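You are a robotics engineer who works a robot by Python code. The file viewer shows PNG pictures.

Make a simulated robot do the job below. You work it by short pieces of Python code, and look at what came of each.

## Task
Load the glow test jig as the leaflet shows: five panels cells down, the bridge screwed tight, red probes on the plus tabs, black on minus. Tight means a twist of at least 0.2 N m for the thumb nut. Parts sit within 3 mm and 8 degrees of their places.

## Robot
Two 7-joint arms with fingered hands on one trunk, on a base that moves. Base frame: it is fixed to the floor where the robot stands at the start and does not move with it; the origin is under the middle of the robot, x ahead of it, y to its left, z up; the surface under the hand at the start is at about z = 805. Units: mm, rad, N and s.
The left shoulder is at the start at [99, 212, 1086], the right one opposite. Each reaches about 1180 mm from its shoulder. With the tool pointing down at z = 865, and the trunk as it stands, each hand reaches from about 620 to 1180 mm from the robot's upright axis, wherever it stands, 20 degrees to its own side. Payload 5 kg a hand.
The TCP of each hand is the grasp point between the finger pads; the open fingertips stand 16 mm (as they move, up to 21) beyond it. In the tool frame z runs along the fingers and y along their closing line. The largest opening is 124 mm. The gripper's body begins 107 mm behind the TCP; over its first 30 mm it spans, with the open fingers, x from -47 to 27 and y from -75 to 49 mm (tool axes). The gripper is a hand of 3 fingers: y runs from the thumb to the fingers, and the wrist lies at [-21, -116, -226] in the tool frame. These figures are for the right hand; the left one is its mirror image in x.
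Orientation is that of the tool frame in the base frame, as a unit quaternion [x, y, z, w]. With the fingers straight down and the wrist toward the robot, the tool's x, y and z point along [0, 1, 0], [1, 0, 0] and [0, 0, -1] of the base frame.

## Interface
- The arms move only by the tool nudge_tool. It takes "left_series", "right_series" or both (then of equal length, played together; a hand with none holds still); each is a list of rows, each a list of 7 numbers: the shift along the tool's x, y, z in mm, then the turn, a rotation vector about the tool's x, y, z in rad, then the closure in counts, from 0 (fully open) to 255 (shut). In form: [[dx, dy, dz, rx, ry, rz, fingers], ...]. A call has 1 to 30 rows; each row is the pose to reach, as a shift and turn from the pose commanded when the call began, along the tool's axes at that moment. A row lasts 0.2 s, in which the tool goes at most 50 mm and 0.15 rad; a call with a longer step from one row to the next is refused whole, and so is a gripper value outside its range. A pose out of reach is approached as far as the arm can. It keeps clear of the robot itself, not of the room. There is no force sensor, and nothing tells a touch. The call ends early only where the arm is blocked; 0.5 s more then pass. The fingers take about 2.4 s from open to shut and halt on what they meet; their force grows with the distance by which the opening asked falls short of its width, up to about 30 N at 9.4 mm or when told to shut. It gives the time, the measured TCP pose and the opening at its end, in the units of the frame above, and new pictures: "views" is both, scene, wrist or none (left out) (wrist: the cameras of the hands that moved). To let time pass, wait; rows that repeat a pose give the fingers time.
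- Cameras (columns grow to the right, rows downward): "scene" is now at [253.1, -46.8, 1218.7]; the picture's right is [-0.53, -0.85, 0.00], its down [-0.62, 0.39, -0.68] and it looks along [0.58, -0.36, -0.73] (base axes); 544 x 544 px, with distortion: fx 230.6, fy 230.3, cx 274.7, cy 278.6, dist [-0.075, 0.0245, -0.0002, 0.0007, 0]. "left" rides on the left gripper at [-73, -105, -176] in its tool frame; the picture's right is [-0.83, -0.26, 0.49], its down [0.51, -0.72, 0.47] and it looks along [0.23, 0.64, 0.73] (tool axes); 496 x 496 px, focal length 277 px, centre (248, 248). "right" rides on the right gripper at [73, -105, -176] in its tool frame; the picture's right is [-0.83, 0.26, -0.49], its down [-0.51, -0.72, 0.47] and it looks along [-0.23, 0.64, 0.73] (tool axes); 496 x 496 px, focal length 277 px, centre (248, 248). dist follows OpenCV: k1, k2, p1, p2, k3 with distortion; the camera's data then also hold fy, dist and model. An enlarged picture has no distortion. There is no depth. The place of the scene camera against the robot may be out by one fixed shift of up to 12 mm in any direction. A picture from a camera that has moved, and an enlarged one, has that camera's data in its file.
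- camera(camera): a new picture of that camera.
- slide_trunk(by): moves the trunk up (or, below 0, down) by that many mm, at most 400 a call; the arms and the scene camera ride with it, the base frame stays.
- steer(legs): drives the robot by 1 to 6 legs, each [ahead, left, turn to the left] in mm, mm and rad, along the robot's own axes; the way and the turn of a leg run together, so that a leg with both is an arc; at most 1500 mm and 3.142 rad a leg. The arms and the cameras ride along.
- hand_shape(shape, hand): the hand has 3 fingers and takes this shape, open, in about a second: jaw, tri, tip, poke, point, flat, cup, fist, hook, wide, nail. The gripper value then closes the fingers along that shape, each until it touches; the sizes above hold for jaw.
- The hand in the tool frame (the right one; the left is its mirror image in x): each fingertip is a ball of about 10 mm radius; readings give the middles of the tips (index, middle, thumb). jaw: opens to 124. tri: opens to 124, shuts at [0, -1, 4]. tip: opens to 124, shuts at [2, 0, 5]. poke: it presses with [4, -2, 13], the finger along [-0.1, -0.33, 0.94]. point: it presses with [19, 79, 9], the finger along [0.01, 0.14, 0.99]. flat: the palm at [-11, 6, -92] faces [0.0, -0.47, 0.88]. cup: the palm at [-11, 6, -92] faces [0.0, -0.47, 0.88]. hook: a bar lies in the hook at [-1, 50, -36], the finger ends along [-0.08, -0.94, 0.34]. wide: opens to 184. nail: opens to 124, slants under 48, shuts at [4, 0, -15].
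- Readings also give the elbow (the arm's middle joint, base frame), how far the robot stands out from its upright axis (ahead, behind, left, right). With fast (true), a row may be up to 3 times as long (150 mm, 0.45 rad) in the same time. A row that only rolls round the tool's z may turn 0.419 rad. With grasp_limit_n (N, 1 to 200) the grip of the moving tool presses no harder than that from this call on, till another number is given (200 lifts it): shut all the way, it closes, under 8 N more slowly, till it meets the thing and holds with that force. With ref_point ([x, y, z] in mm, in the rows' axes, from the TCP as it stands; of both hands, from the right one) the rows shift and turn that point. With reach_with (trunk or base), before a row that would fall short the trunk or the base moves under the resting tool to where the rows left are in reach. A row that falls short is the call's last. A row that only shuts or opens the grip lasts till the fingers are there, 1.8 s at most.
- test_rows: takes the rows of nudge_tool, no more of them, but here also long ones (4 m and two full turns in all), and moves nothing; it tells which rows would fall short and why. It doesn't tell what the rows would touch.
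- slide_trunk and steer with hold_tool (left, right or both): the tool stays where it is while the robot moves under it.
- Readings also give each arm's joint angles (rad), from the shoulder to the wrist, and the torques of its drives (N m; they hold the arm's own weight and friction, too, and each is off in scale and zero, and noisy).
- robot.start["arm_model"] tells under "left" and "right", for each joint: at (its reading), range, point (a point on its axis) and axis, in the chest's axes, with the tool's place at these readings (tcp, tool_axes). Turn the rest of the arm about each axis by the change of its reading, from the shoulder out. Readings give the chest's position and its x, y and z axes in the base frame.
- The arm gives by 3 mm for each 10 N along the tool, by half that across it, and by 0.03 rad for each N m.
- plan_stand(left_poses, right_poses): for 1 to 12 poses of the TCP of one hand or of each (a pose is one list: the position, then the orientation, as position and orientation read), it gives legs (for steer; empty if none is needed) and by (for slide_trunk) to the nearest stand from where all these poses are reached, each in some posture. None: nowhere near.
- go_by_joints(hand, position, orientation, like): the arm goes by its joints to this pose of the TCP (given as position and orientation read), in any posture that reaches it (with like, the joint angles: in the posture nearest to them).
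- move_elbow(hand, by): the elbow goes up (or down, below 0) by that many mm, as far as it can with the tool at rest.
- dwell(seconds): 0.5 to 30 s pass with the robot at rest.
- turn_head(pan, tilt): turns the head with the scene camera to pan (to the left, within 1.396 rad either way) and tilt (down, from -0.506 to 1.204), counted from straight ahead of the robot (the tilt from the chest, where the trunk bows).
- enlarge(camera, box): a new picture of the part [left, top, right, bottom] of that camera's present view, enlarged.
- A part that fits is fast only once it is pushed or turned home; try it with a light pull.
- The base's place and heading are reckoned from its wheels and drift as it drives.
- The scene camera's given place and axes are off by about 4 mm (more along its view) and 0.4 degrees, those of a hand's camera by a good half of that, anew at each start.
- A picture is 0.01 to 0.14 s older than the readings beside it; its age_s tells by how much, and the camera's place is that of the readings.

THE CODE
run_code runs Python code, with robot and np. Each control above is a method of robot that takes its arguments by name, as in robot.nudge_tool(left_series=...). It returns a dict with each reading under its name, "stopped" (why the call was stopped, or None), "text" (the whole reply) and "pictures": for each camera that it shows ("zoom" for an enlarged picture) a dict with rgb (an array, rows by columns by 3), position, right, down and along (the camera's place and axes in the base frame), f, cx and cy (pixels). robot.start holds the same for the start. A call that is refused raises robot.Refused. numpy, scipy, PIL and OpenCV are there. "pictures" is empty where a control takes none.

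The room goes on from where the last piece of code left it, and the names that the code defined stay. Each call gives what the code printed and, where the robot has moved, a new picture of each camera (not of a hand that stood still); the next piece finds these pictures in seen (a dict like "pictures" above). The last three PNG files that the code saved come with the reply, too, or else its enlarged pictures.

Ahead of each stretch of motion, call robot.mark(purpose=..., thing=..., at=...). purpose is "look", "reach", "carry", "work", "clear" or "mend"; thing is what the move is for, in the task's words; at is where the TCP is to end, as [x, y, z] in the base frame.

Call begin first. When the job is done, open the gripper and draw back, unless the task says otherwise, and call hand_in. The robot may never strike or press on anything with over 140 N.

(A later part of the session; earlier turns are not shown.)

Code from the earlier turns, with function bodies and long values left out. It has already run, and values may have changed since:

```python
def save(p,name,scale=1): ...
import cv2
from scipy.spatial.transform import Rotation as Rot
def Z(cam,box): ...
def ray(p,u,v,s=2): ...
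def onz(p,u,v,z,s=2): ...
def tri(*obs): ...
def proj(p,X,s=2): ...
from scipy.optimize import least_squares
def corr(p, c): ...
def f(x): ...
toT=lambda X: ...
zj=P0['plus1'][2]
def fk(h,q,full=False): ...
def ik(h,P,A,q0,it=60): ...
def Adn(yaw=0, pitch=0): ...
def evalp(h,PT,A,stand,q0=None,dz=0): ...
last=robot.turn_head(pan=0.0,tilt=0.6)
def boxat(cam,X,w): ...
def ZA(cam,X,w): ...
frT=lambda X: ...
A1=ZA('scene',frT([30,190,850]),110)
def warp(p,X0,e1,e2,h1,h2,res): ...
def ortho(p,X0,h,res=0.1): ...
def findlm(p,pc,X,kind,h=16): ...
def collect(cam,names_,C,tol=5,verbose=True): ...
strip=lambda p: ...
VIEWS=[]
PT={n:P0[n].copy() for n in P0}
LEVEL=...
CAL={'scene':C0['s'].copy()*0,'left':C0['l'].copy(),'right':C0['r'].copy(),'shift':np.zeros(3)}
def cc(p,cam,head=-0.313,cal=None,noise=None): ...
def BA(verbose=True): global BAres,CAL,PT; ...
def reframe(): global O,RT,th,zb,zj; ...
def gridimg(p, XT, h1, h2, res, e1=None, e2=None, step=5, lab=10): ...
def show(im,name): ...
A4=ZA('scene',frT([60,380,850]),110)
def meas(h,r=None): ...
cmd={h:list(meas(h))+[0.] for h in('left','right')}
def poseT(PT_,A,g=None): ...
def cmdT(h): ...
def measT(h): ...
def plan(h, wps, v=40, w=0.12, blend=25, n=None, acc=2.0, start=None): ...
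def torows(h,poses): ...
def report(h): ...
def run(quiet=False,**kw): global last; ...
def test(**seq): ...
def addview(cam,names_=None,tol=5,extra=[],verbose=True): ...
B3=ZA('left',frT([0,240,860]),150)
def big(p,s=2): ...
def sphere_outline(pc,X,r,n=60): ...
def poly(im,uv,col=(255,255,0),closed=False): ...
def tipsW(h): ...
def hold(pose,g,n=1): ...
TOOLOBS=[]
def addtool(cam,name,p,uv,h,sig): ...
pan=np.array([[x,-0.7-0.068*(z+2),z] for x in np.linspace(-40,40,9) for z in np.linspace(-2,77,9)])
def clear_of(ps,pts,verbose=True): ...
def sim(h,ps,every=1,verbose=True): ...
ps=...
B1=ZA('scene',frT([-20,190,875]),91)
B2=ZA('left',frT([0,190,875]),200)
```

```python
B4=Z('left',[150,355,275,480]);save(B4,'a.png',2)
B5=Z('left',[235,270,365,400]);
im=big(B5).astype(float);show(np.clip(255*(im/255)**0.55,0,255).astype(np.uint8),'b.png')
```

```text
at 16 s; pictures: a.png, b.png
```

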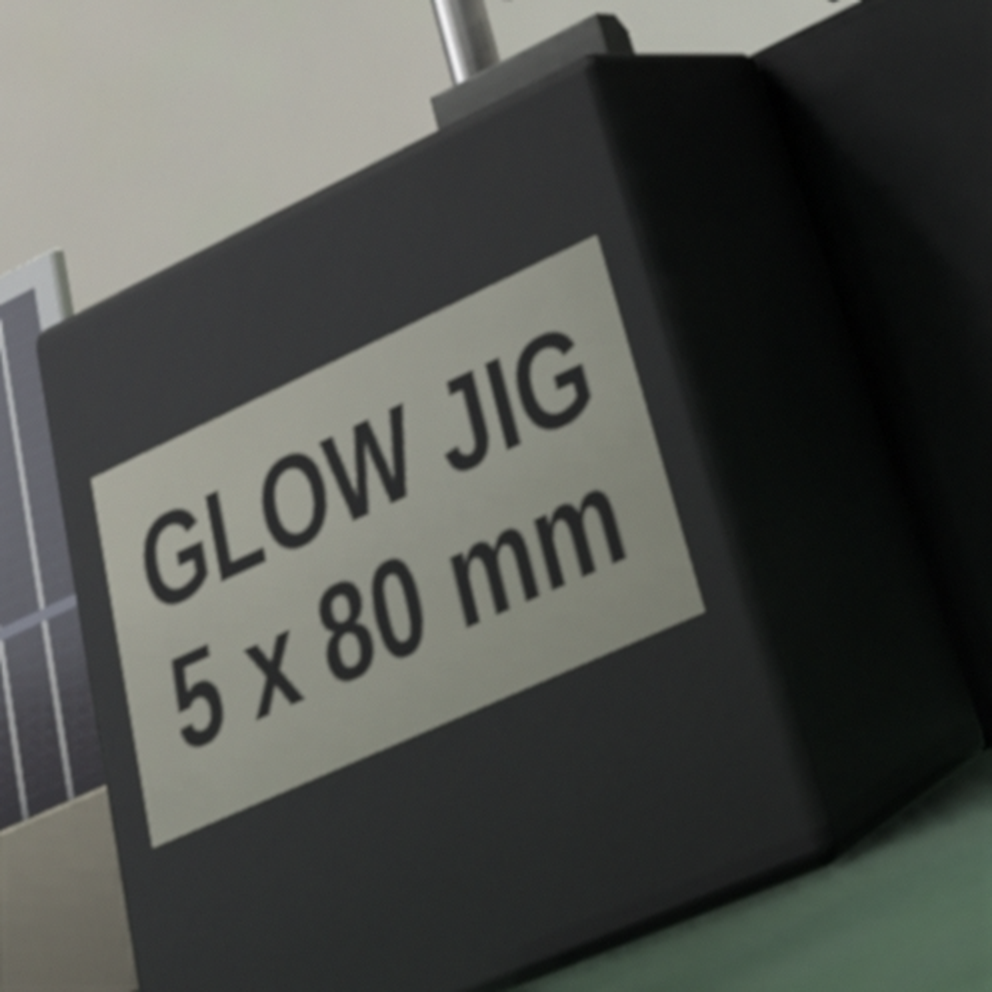

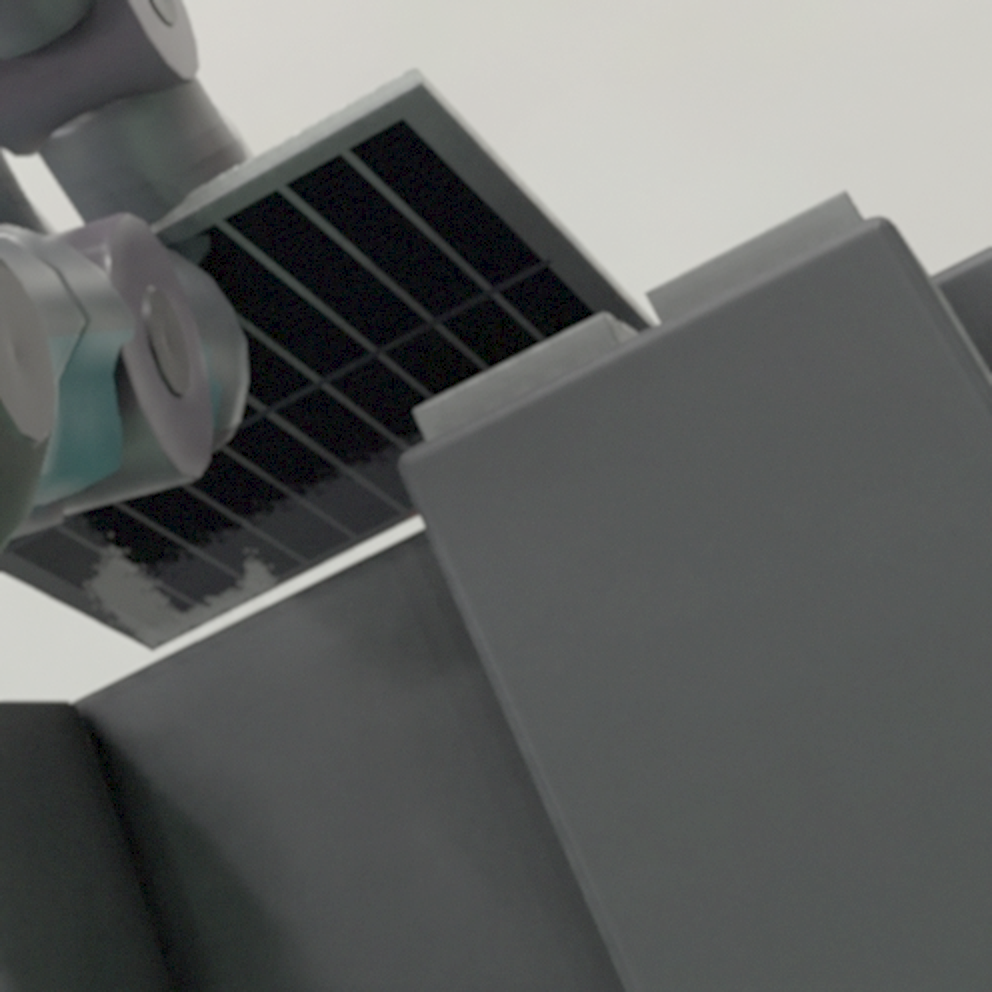

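```python
def BA(verbose=True):
    global CAL,PT
    nm=sorted({o[0] for v in VIEWS for o in v['obs']}|{o[1] for o in TOOLOBS});nv=len(VIEWS);ip=24+6*nv;idx={n:ip+3*i for i,n in enumerate(nm)}
    def unpack(x): return {'scene':x[0:6],'left':x[6:12],'right':x[12:18],'shift':x[18:21]}
    for v in VIEWS:
        v['m']=np.array([[(o[2][0]/2-o[1]['cx'])/o[1]['f'],(o[2][1]/2-o[1]['cy'])/o[1]['f']] for o in v['obs']]);v['sg']=np.array([o[3] for o in v['obs']])[:,None]
        v['ix']=np.array([[idx[o[0]]+j for j in range(3)] for o in v['obs']])
    def fv(x,k):
        v=VIEWS[k];nz=x[24+6*k:30+6*k];q=cc(v['obs'][0][1],v['cam'],v['head'],unpack(x),nz);X=x[v['ix']]
        if v['ep']==0: X=X@Rot.from_euler('z',x[23]).as_matrix().T+[x[21],x[22],0]
        X=X-q['position'];z=X@q['along'];xy=np.stack([X@q['right']/z,X@q['down']/z],1)
        return np.r_[((xy-v['m'])/v['sg']).ravel(),nz/np.array([.5,.5,.5,.0012,.0012,.0012])]
    def ft(x,k):
        cam,n,p,uv,pp,AA,sg=TOOLOBS[k];q=cc(p,cam,-0.313,unpack(x))
        return (proj(q,pp+AA@x[idx[n]:idx[n]+3])-uv)/2/p['f']/sg
    def fp(x,k):
        res=[x[0:3]/[2.5,2.5,4],x[3:6]/0.005,x[6:9]/[1.5,1.5,2.5],x[9:12]/0.003,x[12:15]/[1.5,1.5,2.5],x[15:18]/0.003,x[18:21]/6,x[21:23]/3,x[23:24]/0.005]
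        for L in LEVEL:
            zz=np.array([x[idx[n]+2] for n in L if n in idx]);res.append((zz-zz.mean())/0.15)
        return np.concatenate(res)
    ci={'scene':list(range(6))+[18,19,20],'left':list(range(6,12)),'right':list(range(12,18))}
    blocks=[(fv,k,ci[v['cam']]+[21,22,23]+list(range(24+6*k,30+6*k))+sorted(set(v['ix'].ravel()))) for k,v in enumerate(VIEWS)]
    blocks+=[(ft,k,ci[o[0]]+[idx[o[1]]+j for j in range(3)]) for k,o in enumerate(TOOLOBS)]
    blocks+=[(fp,0,list(range(24))+[idx[n]+2 for L in LEVEL for n in L if n in idx])]
    x=np.concatenate([CAL['scene'],CAL['left'],CAL['right'],CAL['shift'],np.zeros(3+6*nv)]+[PT[n] for n in nm])
    xs=np.r_[[1,1,1,.002,.002,.002]*3,1,1,1,1,1,.002,[1,1,1,.002,.002,.002]*nv,np.ones(3*len(nm))]
    for it in range(4):
        H=1e-6*np.eye(len(x));g=np.zeros(len(x));chi=0;worst=(0,None)
        for fn,k,cols in blocks:
            r=fn(x,k);J=np.zeros((len(r),len(cols)))
            for j,c in enumerate(cols):
                x2=x.copy();x2[c]+=xs[c]*1e-3;J[:,j]=(fn(x2,k)-r)/1e-3
            w=1/np.maximum(1,np.abs(r)/3) if it>1 else np.ones(len(r))
            H[np.ix_(cols,cols)]+=J.T@(J*w[:,None]);g[cols]+=J.T@(r*w);chi+=r@r
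            if np.abs(r).max()>worst[0]: worst=(round(np.abs(r).max(),1),fn.__name__,k,int(np.argmax(np.abs(r))))
        x=x-np.linalg.solve(H,g)*xs
    sd=np.sqrt(np.diag(np.linalg.inv(H)))*xs
    CAL={k:v.copy() for k,v in unpack(x).items()}
    for n in nm: PT[n]=x[idx[n]:idx[n]+3].copy()
    for k,v in enumerate(VIEWS): v['nz']=x[24+6*k:30+6*k].copy()
    if verbose:
        print('chi2',round(chi,1),'worst',worst)
        for i,k in enumerate(['scene','left','right']): print(k,CAL[k]*[1,1,1,1e3,1e3,1e3],'sd',sd[6*i:6*i+6]*[1,1,1,1e3,1e3,1e3])
        print('shift',CAL['shift'],'sd plus3',sd[idx['plus3']:idx['plus3']+3])
for n in('Lth1','Lin1','Lin2'): PT[n]=np.array([-15,10,-25.])
addtool('scene','Lin1',B1,(578,519),'left',0.0012);addtool('scene','Lin2',B1,(551,543),'left',0.0012)
labA=[(150,782),(378,780),(391,857),(171,859)];labB=[(495,921),(902,725),(891,807),(513,985)];labC=[(91,480),(597,235),(706,611),(153,849)]
VIEWS.append(dict(cam='left',ep=1,head=-0.313,obs=[]))
for i in range(4):
    n=f'lab{i}';VIEWS[1]['obs'].append((n,strip(A1),np.array(labA[i],float),0.0005));VIEWS[6]['obs'].append((n,strip(B3),np.array(labB[i],float),0.0007))
    VIEWS[-1]['obs'].append((n,strip(B4),np.array(labC[i],float),0.0007));PT[n]=tri((cc(A1,'scene'),)+labA[i],(cc(B4,'left'),)+labC[i])[0]
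addview('scene',verbose=False);BA();reframe()
for i in range(4): print(toT(PT[f'lab{i}']))
b1=cc(B1,'scene',noise=VIEWS[-1]['nz']);b5=cc(B5,'left',noise=VIEWS[-2]['nz'])
def fitrigid(ptobs,lineobs,x0,prior=None):
    # pose in bench axes: x[:3], rotvec x[3:6]
    def W(x,m): return frT(x[:3]+Rot.from_rotvec(x[3:6]).apply(np.array(m,float)))
    def f(x):
        r=[]
        for pc,m,uv in ptobs: r+=list((proj(pc,W(x,m))-uv)/2/pc['f']/0.0007)
        for pc,m1,m2,uv in lineobs:
            a,b=proj(pc,W(x,m1)),proj(pc,W(x,m2));d=(b-a)/np.linalg.norm(b-a);r.append((d[0]*(uv[1]-a[1])-d[1]*(uv[0]-a[0]))/2/pc['f']/0.0007)
        if prior is not None: r+=list((x-x0)/prior)
        return np.array(r)
    s=least_squares(f,np.array(x0,float),x_scale=[1,1,1,.01,.01,.01]);print('pose',s.x[:3],np.degrees(s.x[3:]),'res',s.fun.round(1));return s.x
for hw in (39.2,39.6,40):
  x=fitrigid([(b1,(hw,-hw,3),(762,415)),(b1,(-hw,-hw,3),(693,566)),(b5,(-hw,-hw,0),(424,84)),(b5,(-hw,-hw,3),(415,69)),(b5,(hw,hw,0),(153,650))],
   [(b1,(-hw,-hw,3),(-hw,hw,3),(362,562)),(b1,(hw,-hw,3),(hw,hw,3),(430,417)),(b5,(-hw,-hw,0),(hw,-hw,0),(648,325)),(b5,(hw,-hw,0),(hw,hw,0),(410,514)),(b5,(-hw,hw,0),(hw,hw,0),(0,567))],[0,190,885,0,.24,0])
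  print([ (x[:3]+Rot.from_rotvec(x[3:]).apply([a*hw,b*hw,0])) for a in(1,-1) for b in (1,-1)])
```

```text
chi2 126.2 worst (np.float64(6.3), 'fv', 1, 28)
scene [ 3.69  0.56 -2.04  2.74  2.93  6.05] sd [1.59 1.98 2.19 1.63 1.3  0.96]
left [-0.4   1.55 -0.12  1.1   0.4   1.55] sd [1.04 0.82 0.63 1.28 1.44 1.27]
right [ 0.65 -0.15  6.38 -1.04  1.36  2.81] sd [1.16 1.03 1.09 1.68 1.75 1.54]
shift [-1.71 -1.77  7.87] sd plus3 [0.79 1.13 0.59]
theta -17.618 O [ 584.76 -330.88    0.  ] zj 859.43 zb 826.07 pitch 95.02
[-52.72 275.02 845.18]
[-52.75 218.86 845.14]
[-52.85 218.87 817.18]
[-52.68 275.24 817.16]
pose [ -3.21 189.29 880.82] [-0.14 14.26 -0.56] res [-0.2  0.2 -1.  -1.6  0.5  2.9 -0.4 -3.2 -0.1 -2.   1.3  0.   0.1  1.7 -0.8]
[array([ 35.15, 228.1 , 871.03]), array([ 34.41, 149.7 , 871.31]), array([-40.83, 228.88, 890.34]), array([-41.57, 150.49, 890.62])]
pose [ -2.96 189.54 880.9 ] [ 0.26 14.23 -0.76] res [ 0.7 -0.  -0.9 -0.9  0.4  2.8 -0.4 -3.4 -1.1 -2.   0.7 -1.5  1.1  2.4 -1.7]
[array([ 35.97, 228.63, 871.28]), array([ 34.88, 149.44, 871.05]), array([-40.8 , 229.63, 890.75]), array([-41.88, 150.44, 890.52])]
pose [ -2.71 189.77 880.97] [ 0.66 14.2  -0.96] res [ 1.6 -0.2 -0.8 -0.2  0.3  2.7 -0.3 -3.5 -2.1 -2.1  0.1 -3.1  2.   3.2 -2.6]
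[array([ 36.78, 229.16, 871.52]), array([ 35.34, 149.18, 870.78]), array([-40.76, 230.37, 891.16]), array([-42.2 , 150.39, 890.41])]
at 16 s; pictures: 166_zoom.png, 167_zoom.png, 168_zoom.png
```

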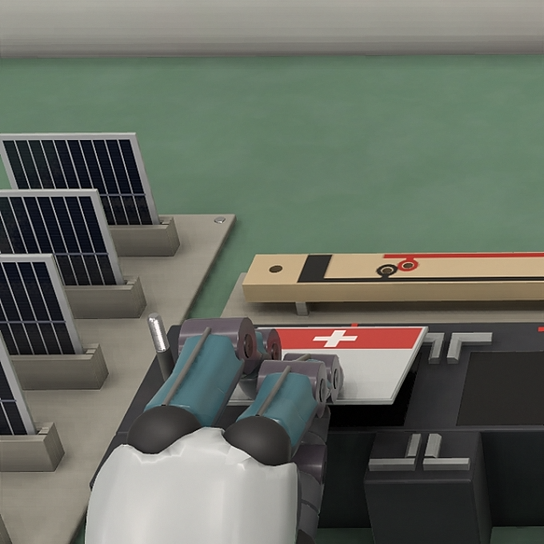

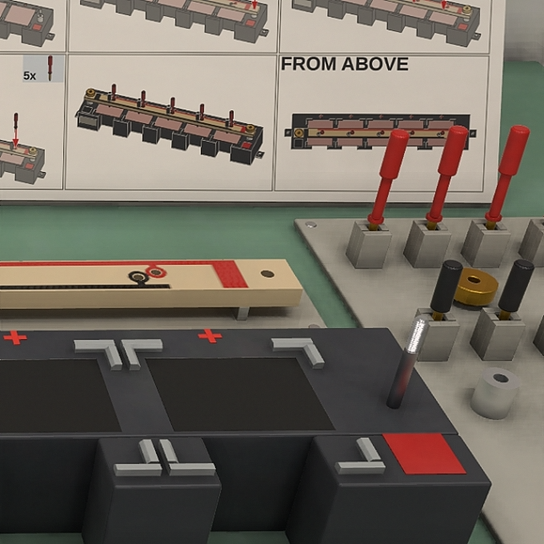

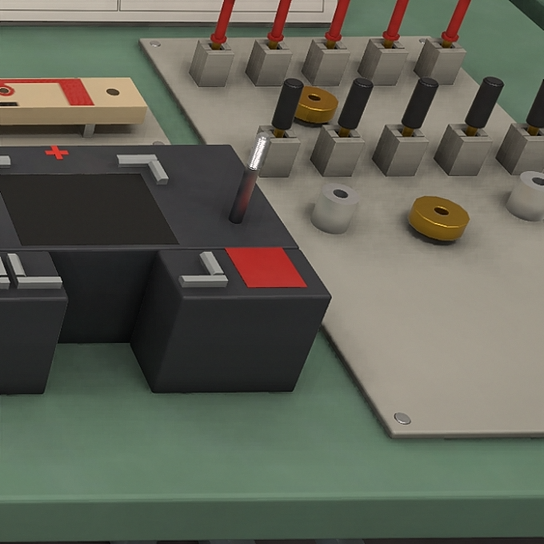

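```python
VIEWS[1]['obs']=[o for o in VIEWS[1]['obs'] if o[0]!='lab1']
print(cmdT('left')[0],measT('left')[0],[toT(PT[n]) for n in('studLb','studRb','plus1')])
c0,Ac=cmdT('left');print(Rot.from_matrix(Ac@Adn(0,80).T).as_rotvec())
Ry=lambda d:Rot.from_euler('y',-d,degrees=True).as_matrix()
Rz=lambda d:Rot.from_euler('z',d,degrees=True).as_matrix()
A1_=Rz(0.6)@Ac
w1=c0+[3.4,0.2,-11.0];w2=c0+[1.0,0.2,-30.3]
ps=plan('left',[poseT(w1,A1_)+(6,),poseT(w2,Ry(5)@A1_)+(6,)],w=0.03)
print(len(ps),w1,w2);run(left=ps);print(last['left_fingertips'])
B1=ZA('scene',frT([-10,190,865]),91);save(B1,'a.png',2)
B2=ZA('left',frT([-30,190,850]),200);im=big(B2).astype(float);show(np.clip(255*(im/255)**0.6,0,255).astype(np.uint8),'b.png')
```

```text
[-39.96 190.51 895.  ] [-40.36 189.98 894.  ] [array([ -0.24, 258.6 , 859.59]), array([   0.08, -258.71,  859.39]), array([ 52.47, 189.97, 859.45])]
[0. 0. 0.]
8 [-36.56 190.71 884.  ] [-38.96 190.71 864.7 ]
left at [-39.05 188.5  865.3 ] err [-0.09 -2.21  0.6 ] rot err mrad [-0.17 -0.46 -6.72] gap 0.2 g 255 q [ 1.26  0.93 -1.31  2.2  -1.34 -1.35  1.84]
[[-9.6, 6.0, 4.6], [15.0, 6.6, 2.9], [0.0, -10.3, 2.6]]
at 18 s; pictures: scene, left, a.png, b.png
```

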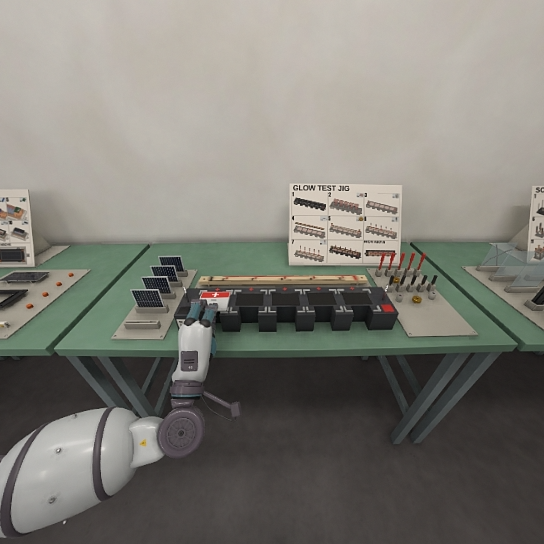

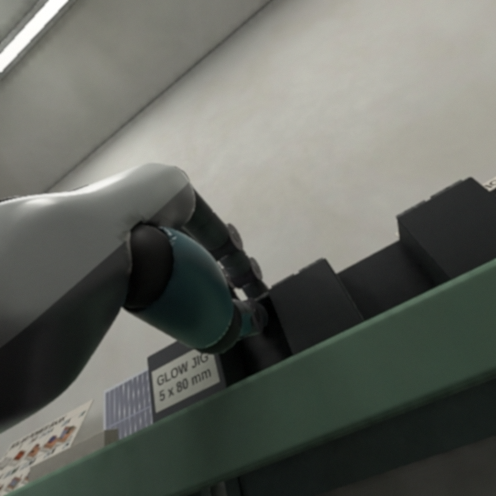

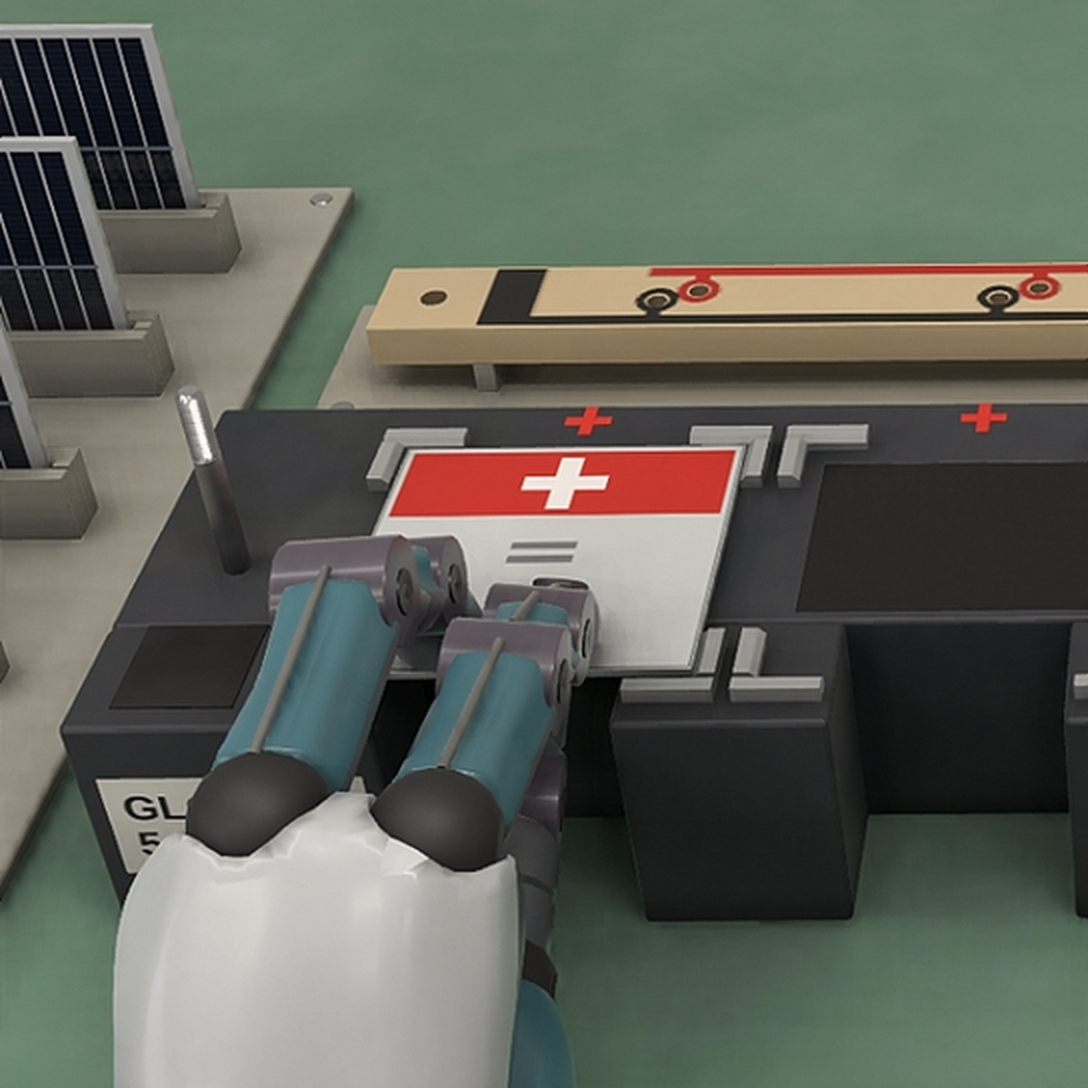

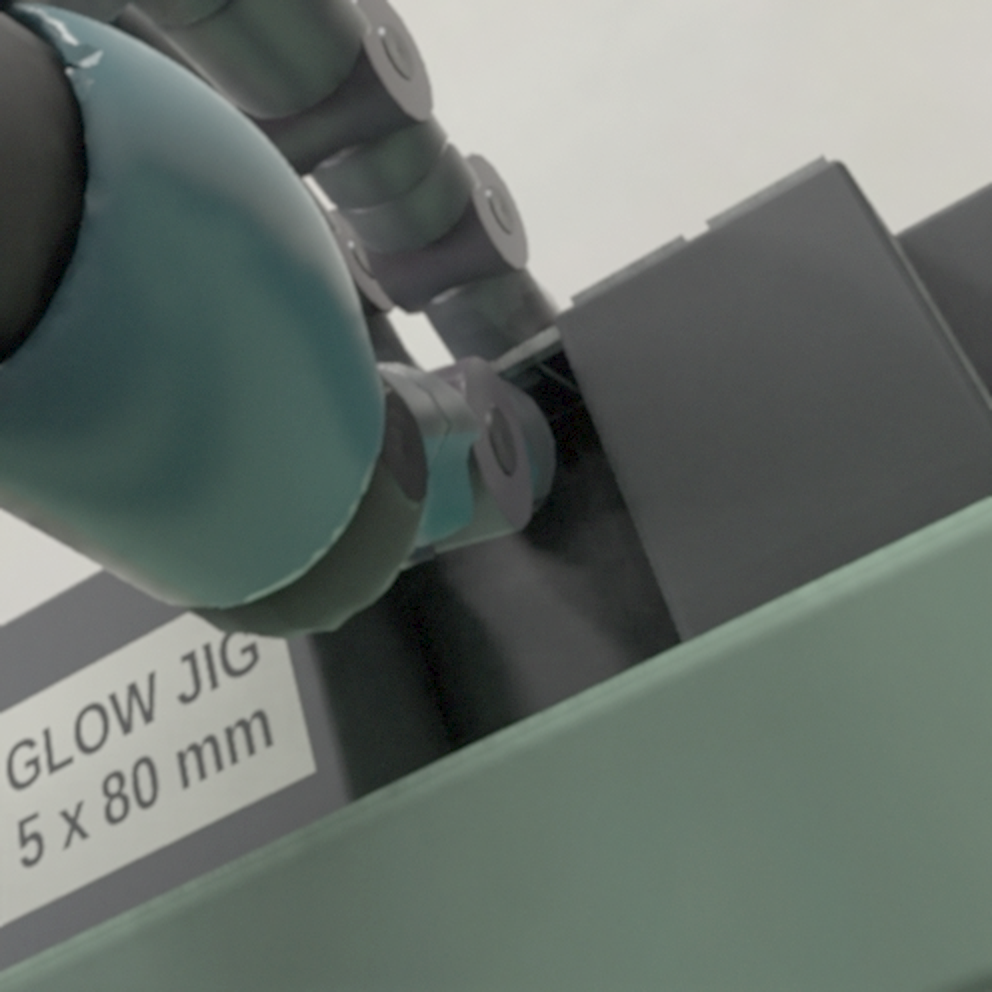

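```python
def scenefix(p=None):
    # scene pose at this moment, tied to the jig's landmarks
    addview('scene',verbose=False,tol=4);v=VIEWS.pop()
    def f(nz):
        q=cc(v['obs'][0][1],'scene',noise=nz);r=[]
        for n,pp,uv,sg in v['obs']:
            X=PT[n]-q['position'];z=X@q['along'];r+=[(X@q['right']/z-(uv[0]/2-pp['cx'])/pp['f'])/sg,(X@q['down']/z-(uv[1]/2-pp['cy'])/pp['f'])/sg]
        return np.r_[r,nz/np.array([.5,.5,.5,.0012,.0012,.0012])]
    s=least_squares(f,np.zeros(6),x_scale=[1,1,1,.002,.002,.002],loss='soft_l1');return s.x
def seatimg(p,nz,vc,name):
    pc=cc(p,'scene',noise=nz);im=gridimg(pc,[0,vc,zj+2.5],52,52,0.1,step=10,lab=10)
    cv2.rectangle(im,(120,120),(920,920),(255,255,0),1);show(im,name)
nz=scenefix();print(nz);seatimg(B1,nz,190,'a.png')
```

```text
[-0.14  0.16  0.05 -0.   -0.   -0.  ]
at 18 s; pictures: a.png
```

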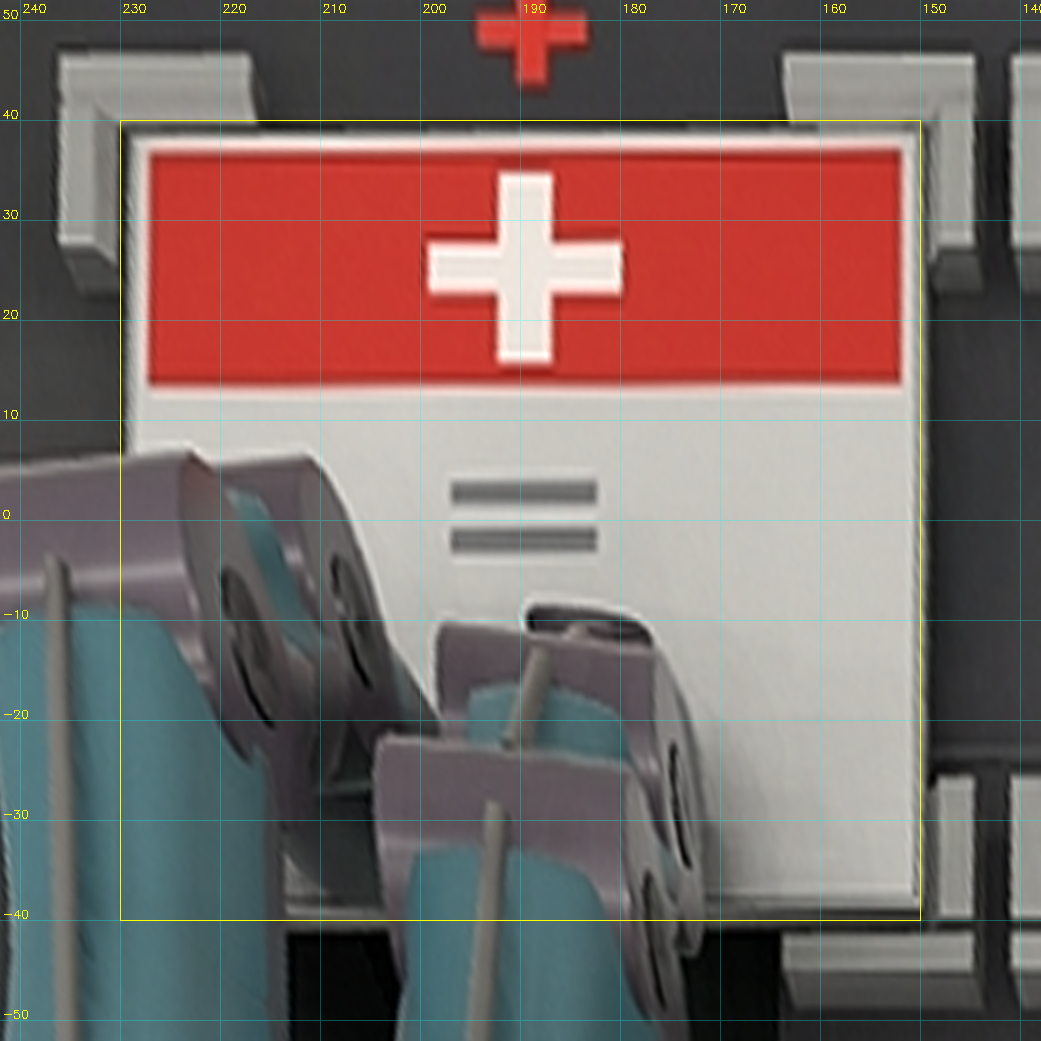

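```python
a4=cc(A4,'scene',noise=VIEWS[1]['nz'])
print(toT(PT['p5R']),toT(PT['p4R']))
zt=(PT['p5R'][2]+PT['p4R'][2])/2
for u,v in [(503,697),(603,553),(690,431),(759,328),(820,238)]: print(toT(onz(a4,u,v,zt)))
UP=[-40.5,21.3,83.3,145.3,207.3];VP=379.6
def leave_and_fetch(k):
    c0,Ac=cmdT('left');v0=c0[1]
    op=hold(cmd['left'],222,1)
    st=[cmd['left'][0],cmd['left'][1],222]
    wps=[poseT(c0+[-26,0,1],Ac,218)+(14,),poseT([c0[0]-24,v0,915],Adn(0,80),205)+(25,),poseT([-15,v0+0.2*(VP-v0),975],Adn(0,62),190),poseT([UP[k]-8,VP-45,975],Adn(0,18),175),poseT([UP[k],VP,935],Adn(),175)]
    return op+plan('left',wps,start=st)
ps=leave_and_fetch(1)
hand=np.array([[x,y,z] for x in(-20,0,25) for y,z in((-35,15),(35,15),(-45,-20),(-68,-60),(-80,-100))])
print(len(ps));clear_of(ps[6:],hand);o=sim('left',ps,verbose=False);print(min(a[2] for a in o));test(left=ps)
```

```text
[207.03 339.62 884.05] [145.46 339.41 883.47]
[-39.92 340.28 883.76]
[ 22.09 340.1  883.76]
[ 84.35 339.22 883.76]
[145.79 339.83 883.76]
[207.81 340.19 883.76]
19
{'stud': np.float64(30.7), 'jig': np.float64(40.4), 'rack': np.float64(33.0)}
0.06827518025335877
every row is in reach
left fingertips at the last pose, as now bent (base frame): [[722.0, 12.0, 931.0], [731.0, 36.0, 931.0], [709.0, 27.0, 932.0]]
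at 18 s; pictures: scene
```

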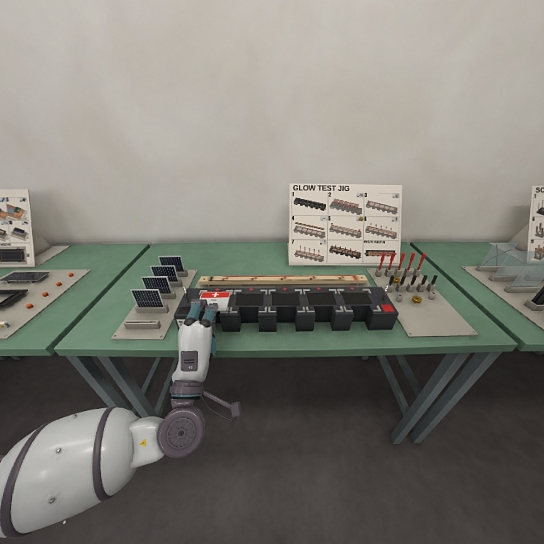

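```python
UP=[-40.5,21.5,83.7,145.2,207.2];VP=380.0
ps=leave_and_fetch(1)
robot.mark(purpose='clear',thing='first panel',at=list(ps[5][0]))
run(left=ps[:1],quiet=True);print(last['left_finger_gap'],last['left_fingertips'])
robot.mark(purpose='reach',thing='second panel',at=list(frT([UP[1],VP,883])))
run(left=ps[1:]);print(last['left_fingertips'])
nz=scenefix();B1=ZA('scene',frT([-10,190,865]),91);seatimg(B1,nz,190,'a.png')
B2=ZA('left',frT([20,365,885]),160);save(B2,'b.png',2)
```

```text
18.8 [[-9.1, 16.9, 5.0], [16.0, 16.9, 4.0], [0.1, -20.1, 3.0]]
left at [ 20.93 380.57 935.6 ] err [-0.57  0.57  0.6 ] rot err mrad [-1.61  1.18 -3.5 ] gap 39.4 g 175 q [ 1.92  1.16 -1.05  1.97  1.12 -1.37  0.76]
[[-8.7, 29.3, 5.4], [15.1, 29.0, 4.7], [-0.1, -30.3, 2.8]]
at 24 s; pictures: scene, left, a.png, b.png
```

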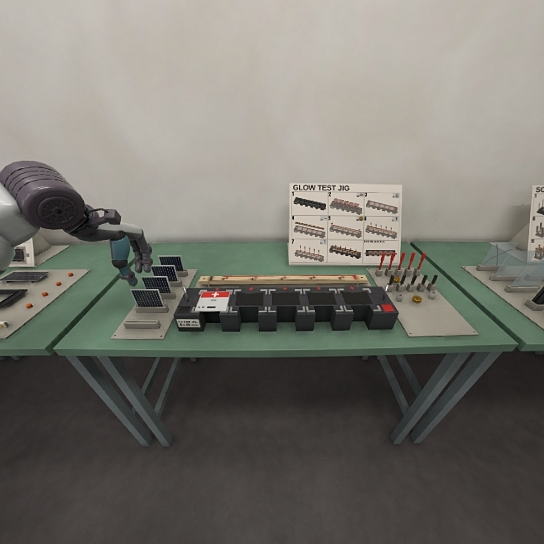

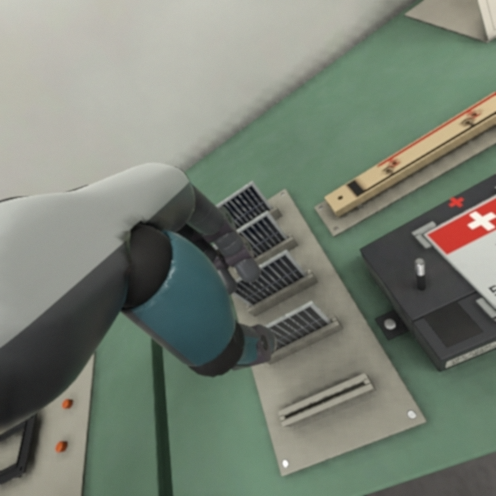

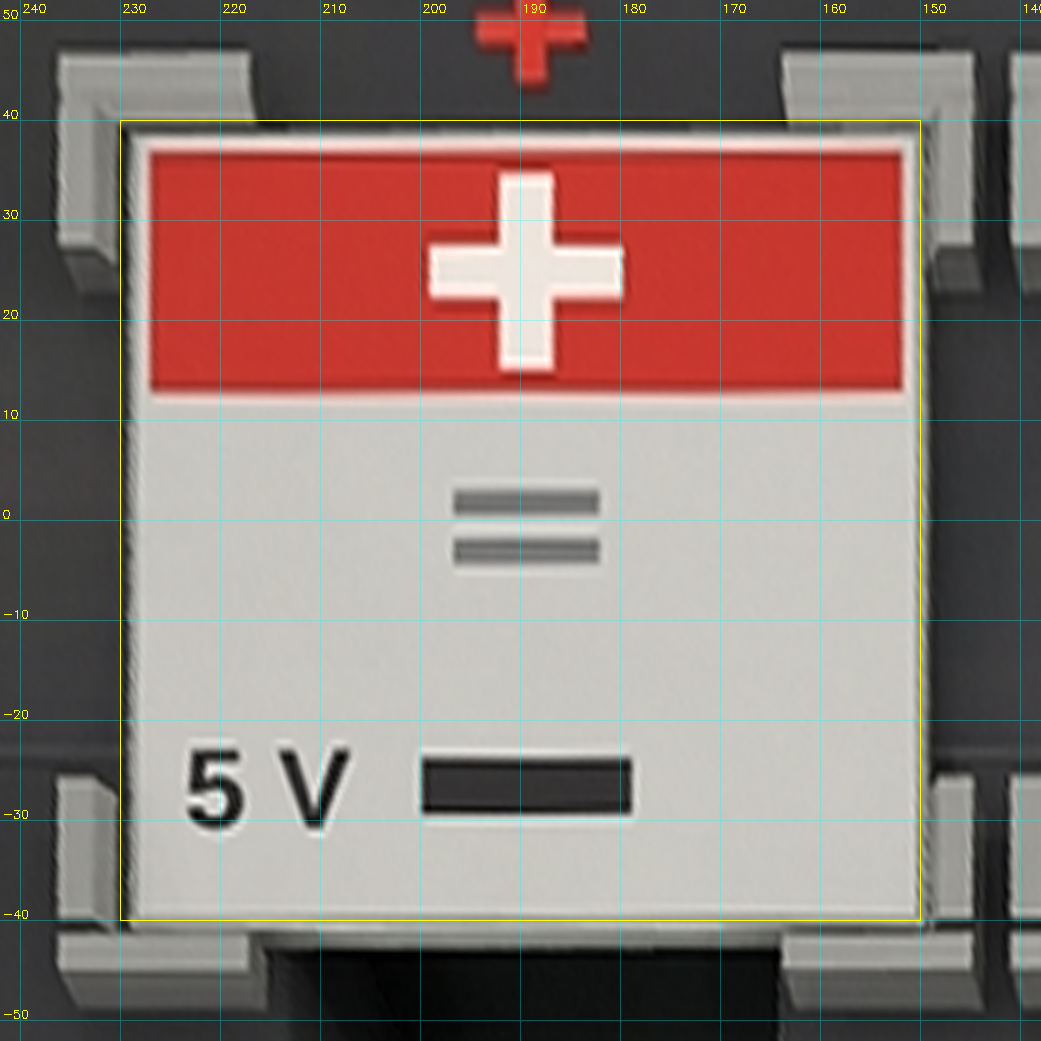

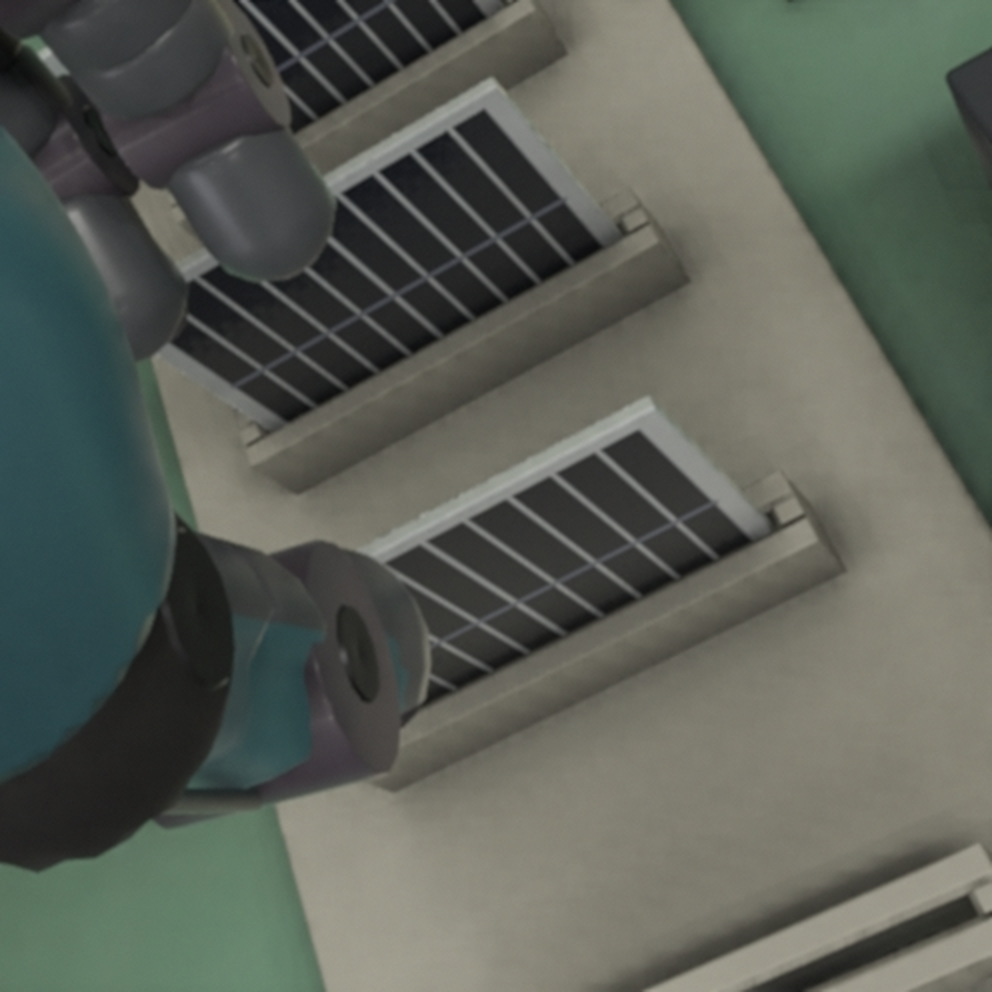

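```python
addview('left',verbose=False)
print(toT(onz(cc(B2,'left'),652,403,883.8)))
def pick(k):
    ps=plan('left',[poseT([UP[k],VP,883.0],Adn(),205)],v=20)
    ok=run(left=ps+hold(ps[-1],255,2),grasp_limit_n=20);print(last['left_fingertips']);return ok
def carry(k):
    vc=190-95*k;u=UP[k]
    return plan('left',[poseT([u,VP,915],Adn())+(14,),poseT([u-6,VP-8,975],Adn(0,6))+(30,),poseT([max(-22,0.55*u-15),300 if k<2 else 280,1002],Adn(0,30 if k<2 else 25)),poseT([-12,vc+0.12*(VP-vc),975],Adn(0,64)),poseT([-34,vc+0.5,915],Adn(0,79)),poseT([-38,vc+0.5,893],Adn(0,80))+(15,)],v=40)
pick(1)
ps=carry(1);print(len(ps));clear_of(ps[4:],pan);o=sim('left',ps,verbose=False);print(min(a[2] for a in o));r=test(left=ps)
if 'every row' in r['text']:
    robot.mark(purpose='carry',thing='second panel',at=list(frT([-39,95,864])))
    run(left=ps);print(last['left_fingertips'])
    B1=ZA('scene',frT([-15,95,875]),91);save(B1,'a.png',2)
    B5=Z('left',[235,270,365,400]);im=big(B5).astype(float);show(np.clip(255*(im/255)**0.55,0,255).astype(np.uint8),'b.png')
```

```text
[ 21.05 340.28 883.8 ]
left at [ 22.08 379.25 880.9 ] err [ 0.58 -0.75 -2.1 ] rot err mrad [ 0.   0.  -3.5] gap 0.0 g 255 q [ 1.85  1.18 -1.09  1.98  1.06 -1.29  0.79]
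[[-8.5, 7.6, 4.3], [16.4, 7.9, 4.4], [0.3, -10.2, 3.0]]
19
{'stud': np.float64(35.2), 'jig': np.float64(14.2), 'rack': np.float64(-4.8)}
0.07635144795771076
every row is in reach
left fingertips at the last pose, as now bent (base frame): [[581.0, -238.0, 899.0], [587.0, -215.0, 900.0], [578.0, -229.0, 883.0]]
left at [-37.3   93.79 892.3 ] err [ 0.7  -1.71 -0.7 ] rot err mrad [ 1.11 -5.14  0.04] gap 0.0 g 255 q [ 1.42  0.75 -1.42  2.24 -1.16 -1.43  1.61]
[[-7.5, 5.8, 4.1], [16.4, 7.9, 4.4], [0.3, -10.2, 3.0]]
at 31 s; pictures: scene, left, a.png, b.png
```

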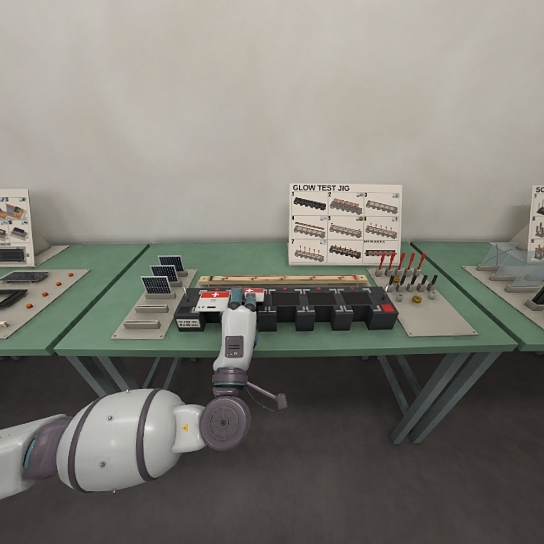

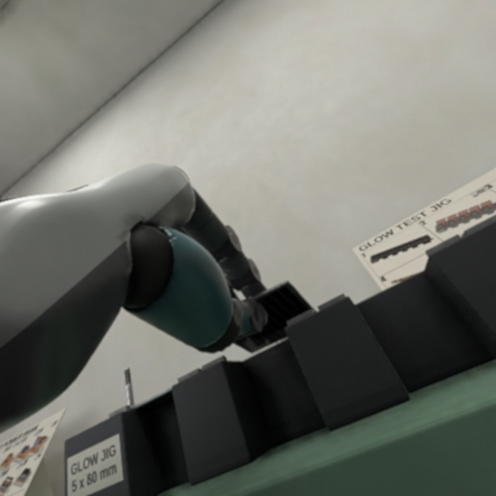

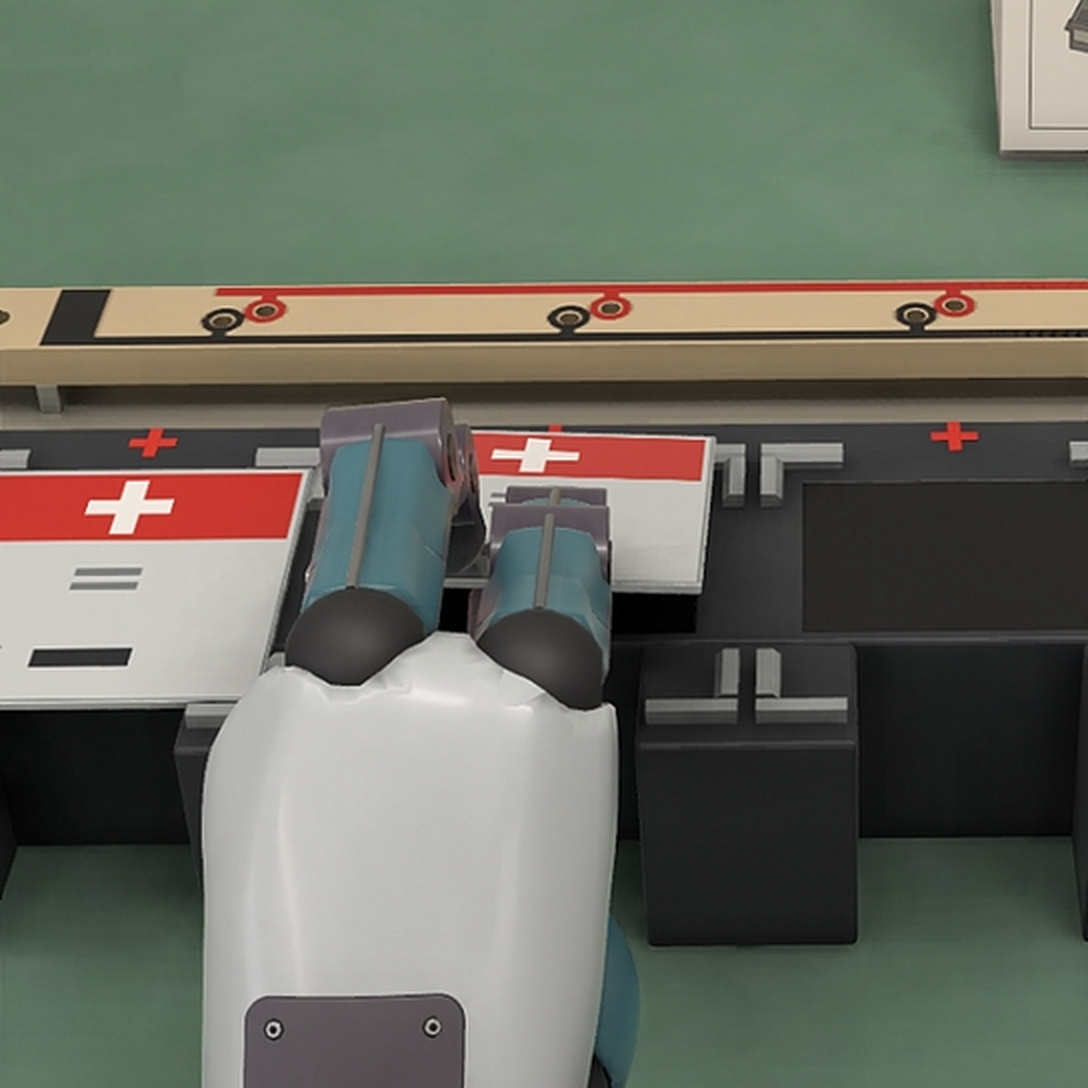

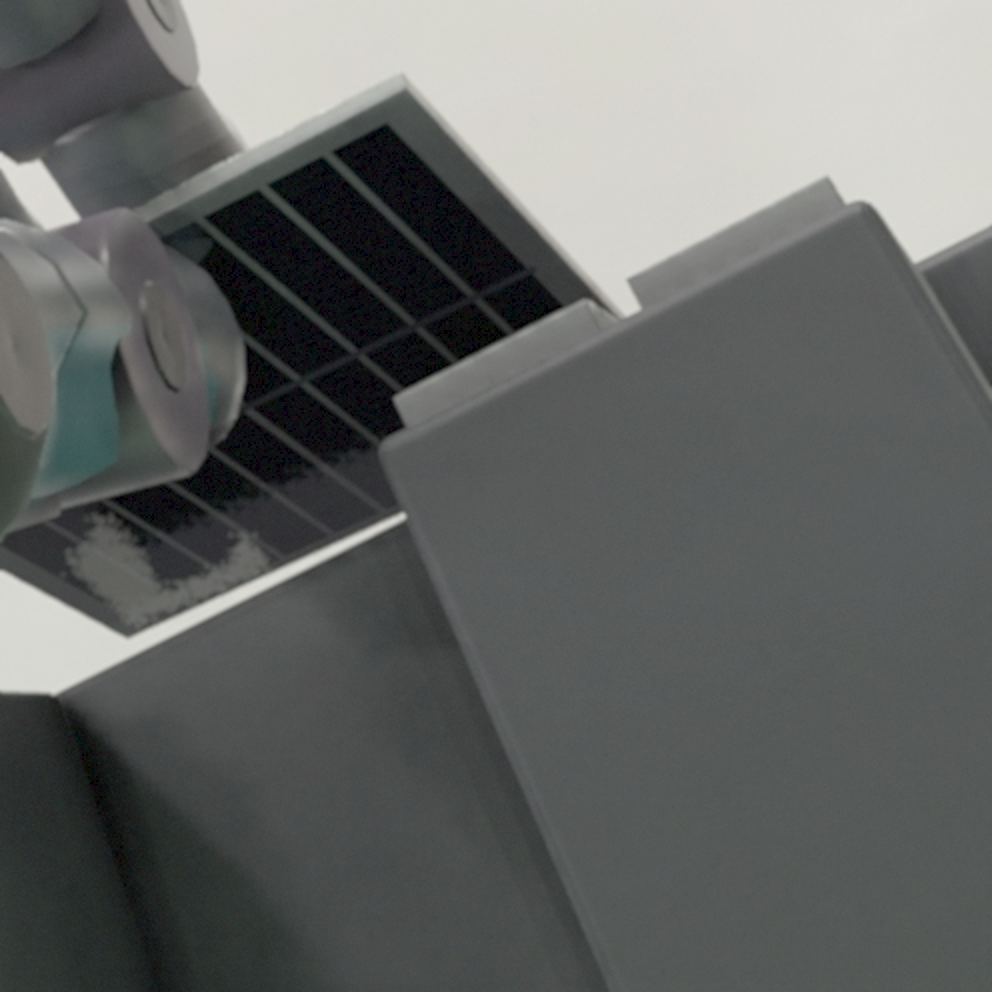

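```python
hw=39.4;tk=2.5
def panelfit(sFR,sNR,sN,sF,hNRb,hNRt,hFL,hR,hF,hL,vc):
    nz=scenefix();b1=cc(B1,'scene',noise=nz);b5=cc(B5,'left')
    x=fitrigid([(b1,(hw,-hw,tk),sFR),(b1,(-hw,-hw,tk),sNR),(b5,(-hw,-hw,0),hNRb),(b5,(-hw,-hw,tk),hNRt),(b5,(hw,hw,0),hFL)],
     [(b1,(-hw,-hw,tk),(-hw,hw,tk),sN),(b1,(hw,-hw,tk),(hw,hw,tk),sF),(b5,(-hw,-hw,0),(hw,-hw,0),hR),(b5,(hw,-hw,0),(hw,hw,0),hF),(b5,(-hw,hw,0),(hw,hw,0),hL)],[0,vc,885,0,.24,0])
    R=Rot.from_rotvec(x[3:]);print([ (x[:3]+R.apply([a*hw,b*hw,0])) for a in(1,-1) for b in (1,-1)])
    return x
def placeplan(x,vc):
    R=Rot.from_rotvec(x[3:]).as_matrix();c0,Ac=cmdT('left');m0,Am=measT('left')
    ex=R[:,0];tilt=np.degrees(np.arcsin(-ex[2]));yaw=np.degrees(np.arctan2(ex[1],ex[0]));roll=np.degrees(np.arcsin(R[2,1]))
    Rc=Rot.from_euler('x',-roll,degrees=True).as_matrix()@Rz(-yaw)
    far=x[:3]+R@[hw,0,0];near=x[:3]+R@[-hw,0,0];ref=(c0+m0)/2
    w1=np.array([38.9,vc,zj+0.3])-Rc@(far-ref)
    gc=np.array([0,-1.8,3.4]);gp=R.T@(ref+Ac@gc-x[:3]);A2=Ry(5)@Rc@Ac
    w2=np.array([-0.2,vc,zj+0.3])+gp-A2@gc
    off=(c0-m0)/2*0
    print('tilt',tilt.round(1),'yaw',yaw.round(2),'roll',roll.round(2),'grip depth',(gp[0]+hw).round(1),'w',w1,w2,'nail u',(w2+A2@[0,-14.4,16.5])[0].round(1))
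    return plan('left',[poseT(w1+off,Rc@Ac)+(6,),poseT(w2+off,A2)+(6,)],w=0.03)
x=panelfit((716,436),(701,586),(450,579),(480,431),(410,89),(402,74),(130,637),(618,316),(404,511),(0,567),95)
ps=placeplan(x,95)
```

```text
pose [ -2.99  95.5  881.67] [ 2.13 14.41 -0.43] res [-0.3  0.3  0.1 -0.1 -0.2  1.9  0.1 -1.9 -0.1 -0.1  0.  -0.5  0.4  0.2 -0.2]
[array([ 35.65, 134.77, 873.27]), array([ 34.7 ,  56.02, 870.45]), array([-40.67, 134.98, 892.89]), array([-41.62,  56.24, 890.06])]
tilt 14.4 yaw -0.16 roll 2.05 grip depth 6.6 w [-33.92  94.79 880.54] [-36.21  94.14 862.33] nail u -21.0
at 31 s; pictures: 252_zoom.png, 253_zoom.png, 254_zoom.png
```

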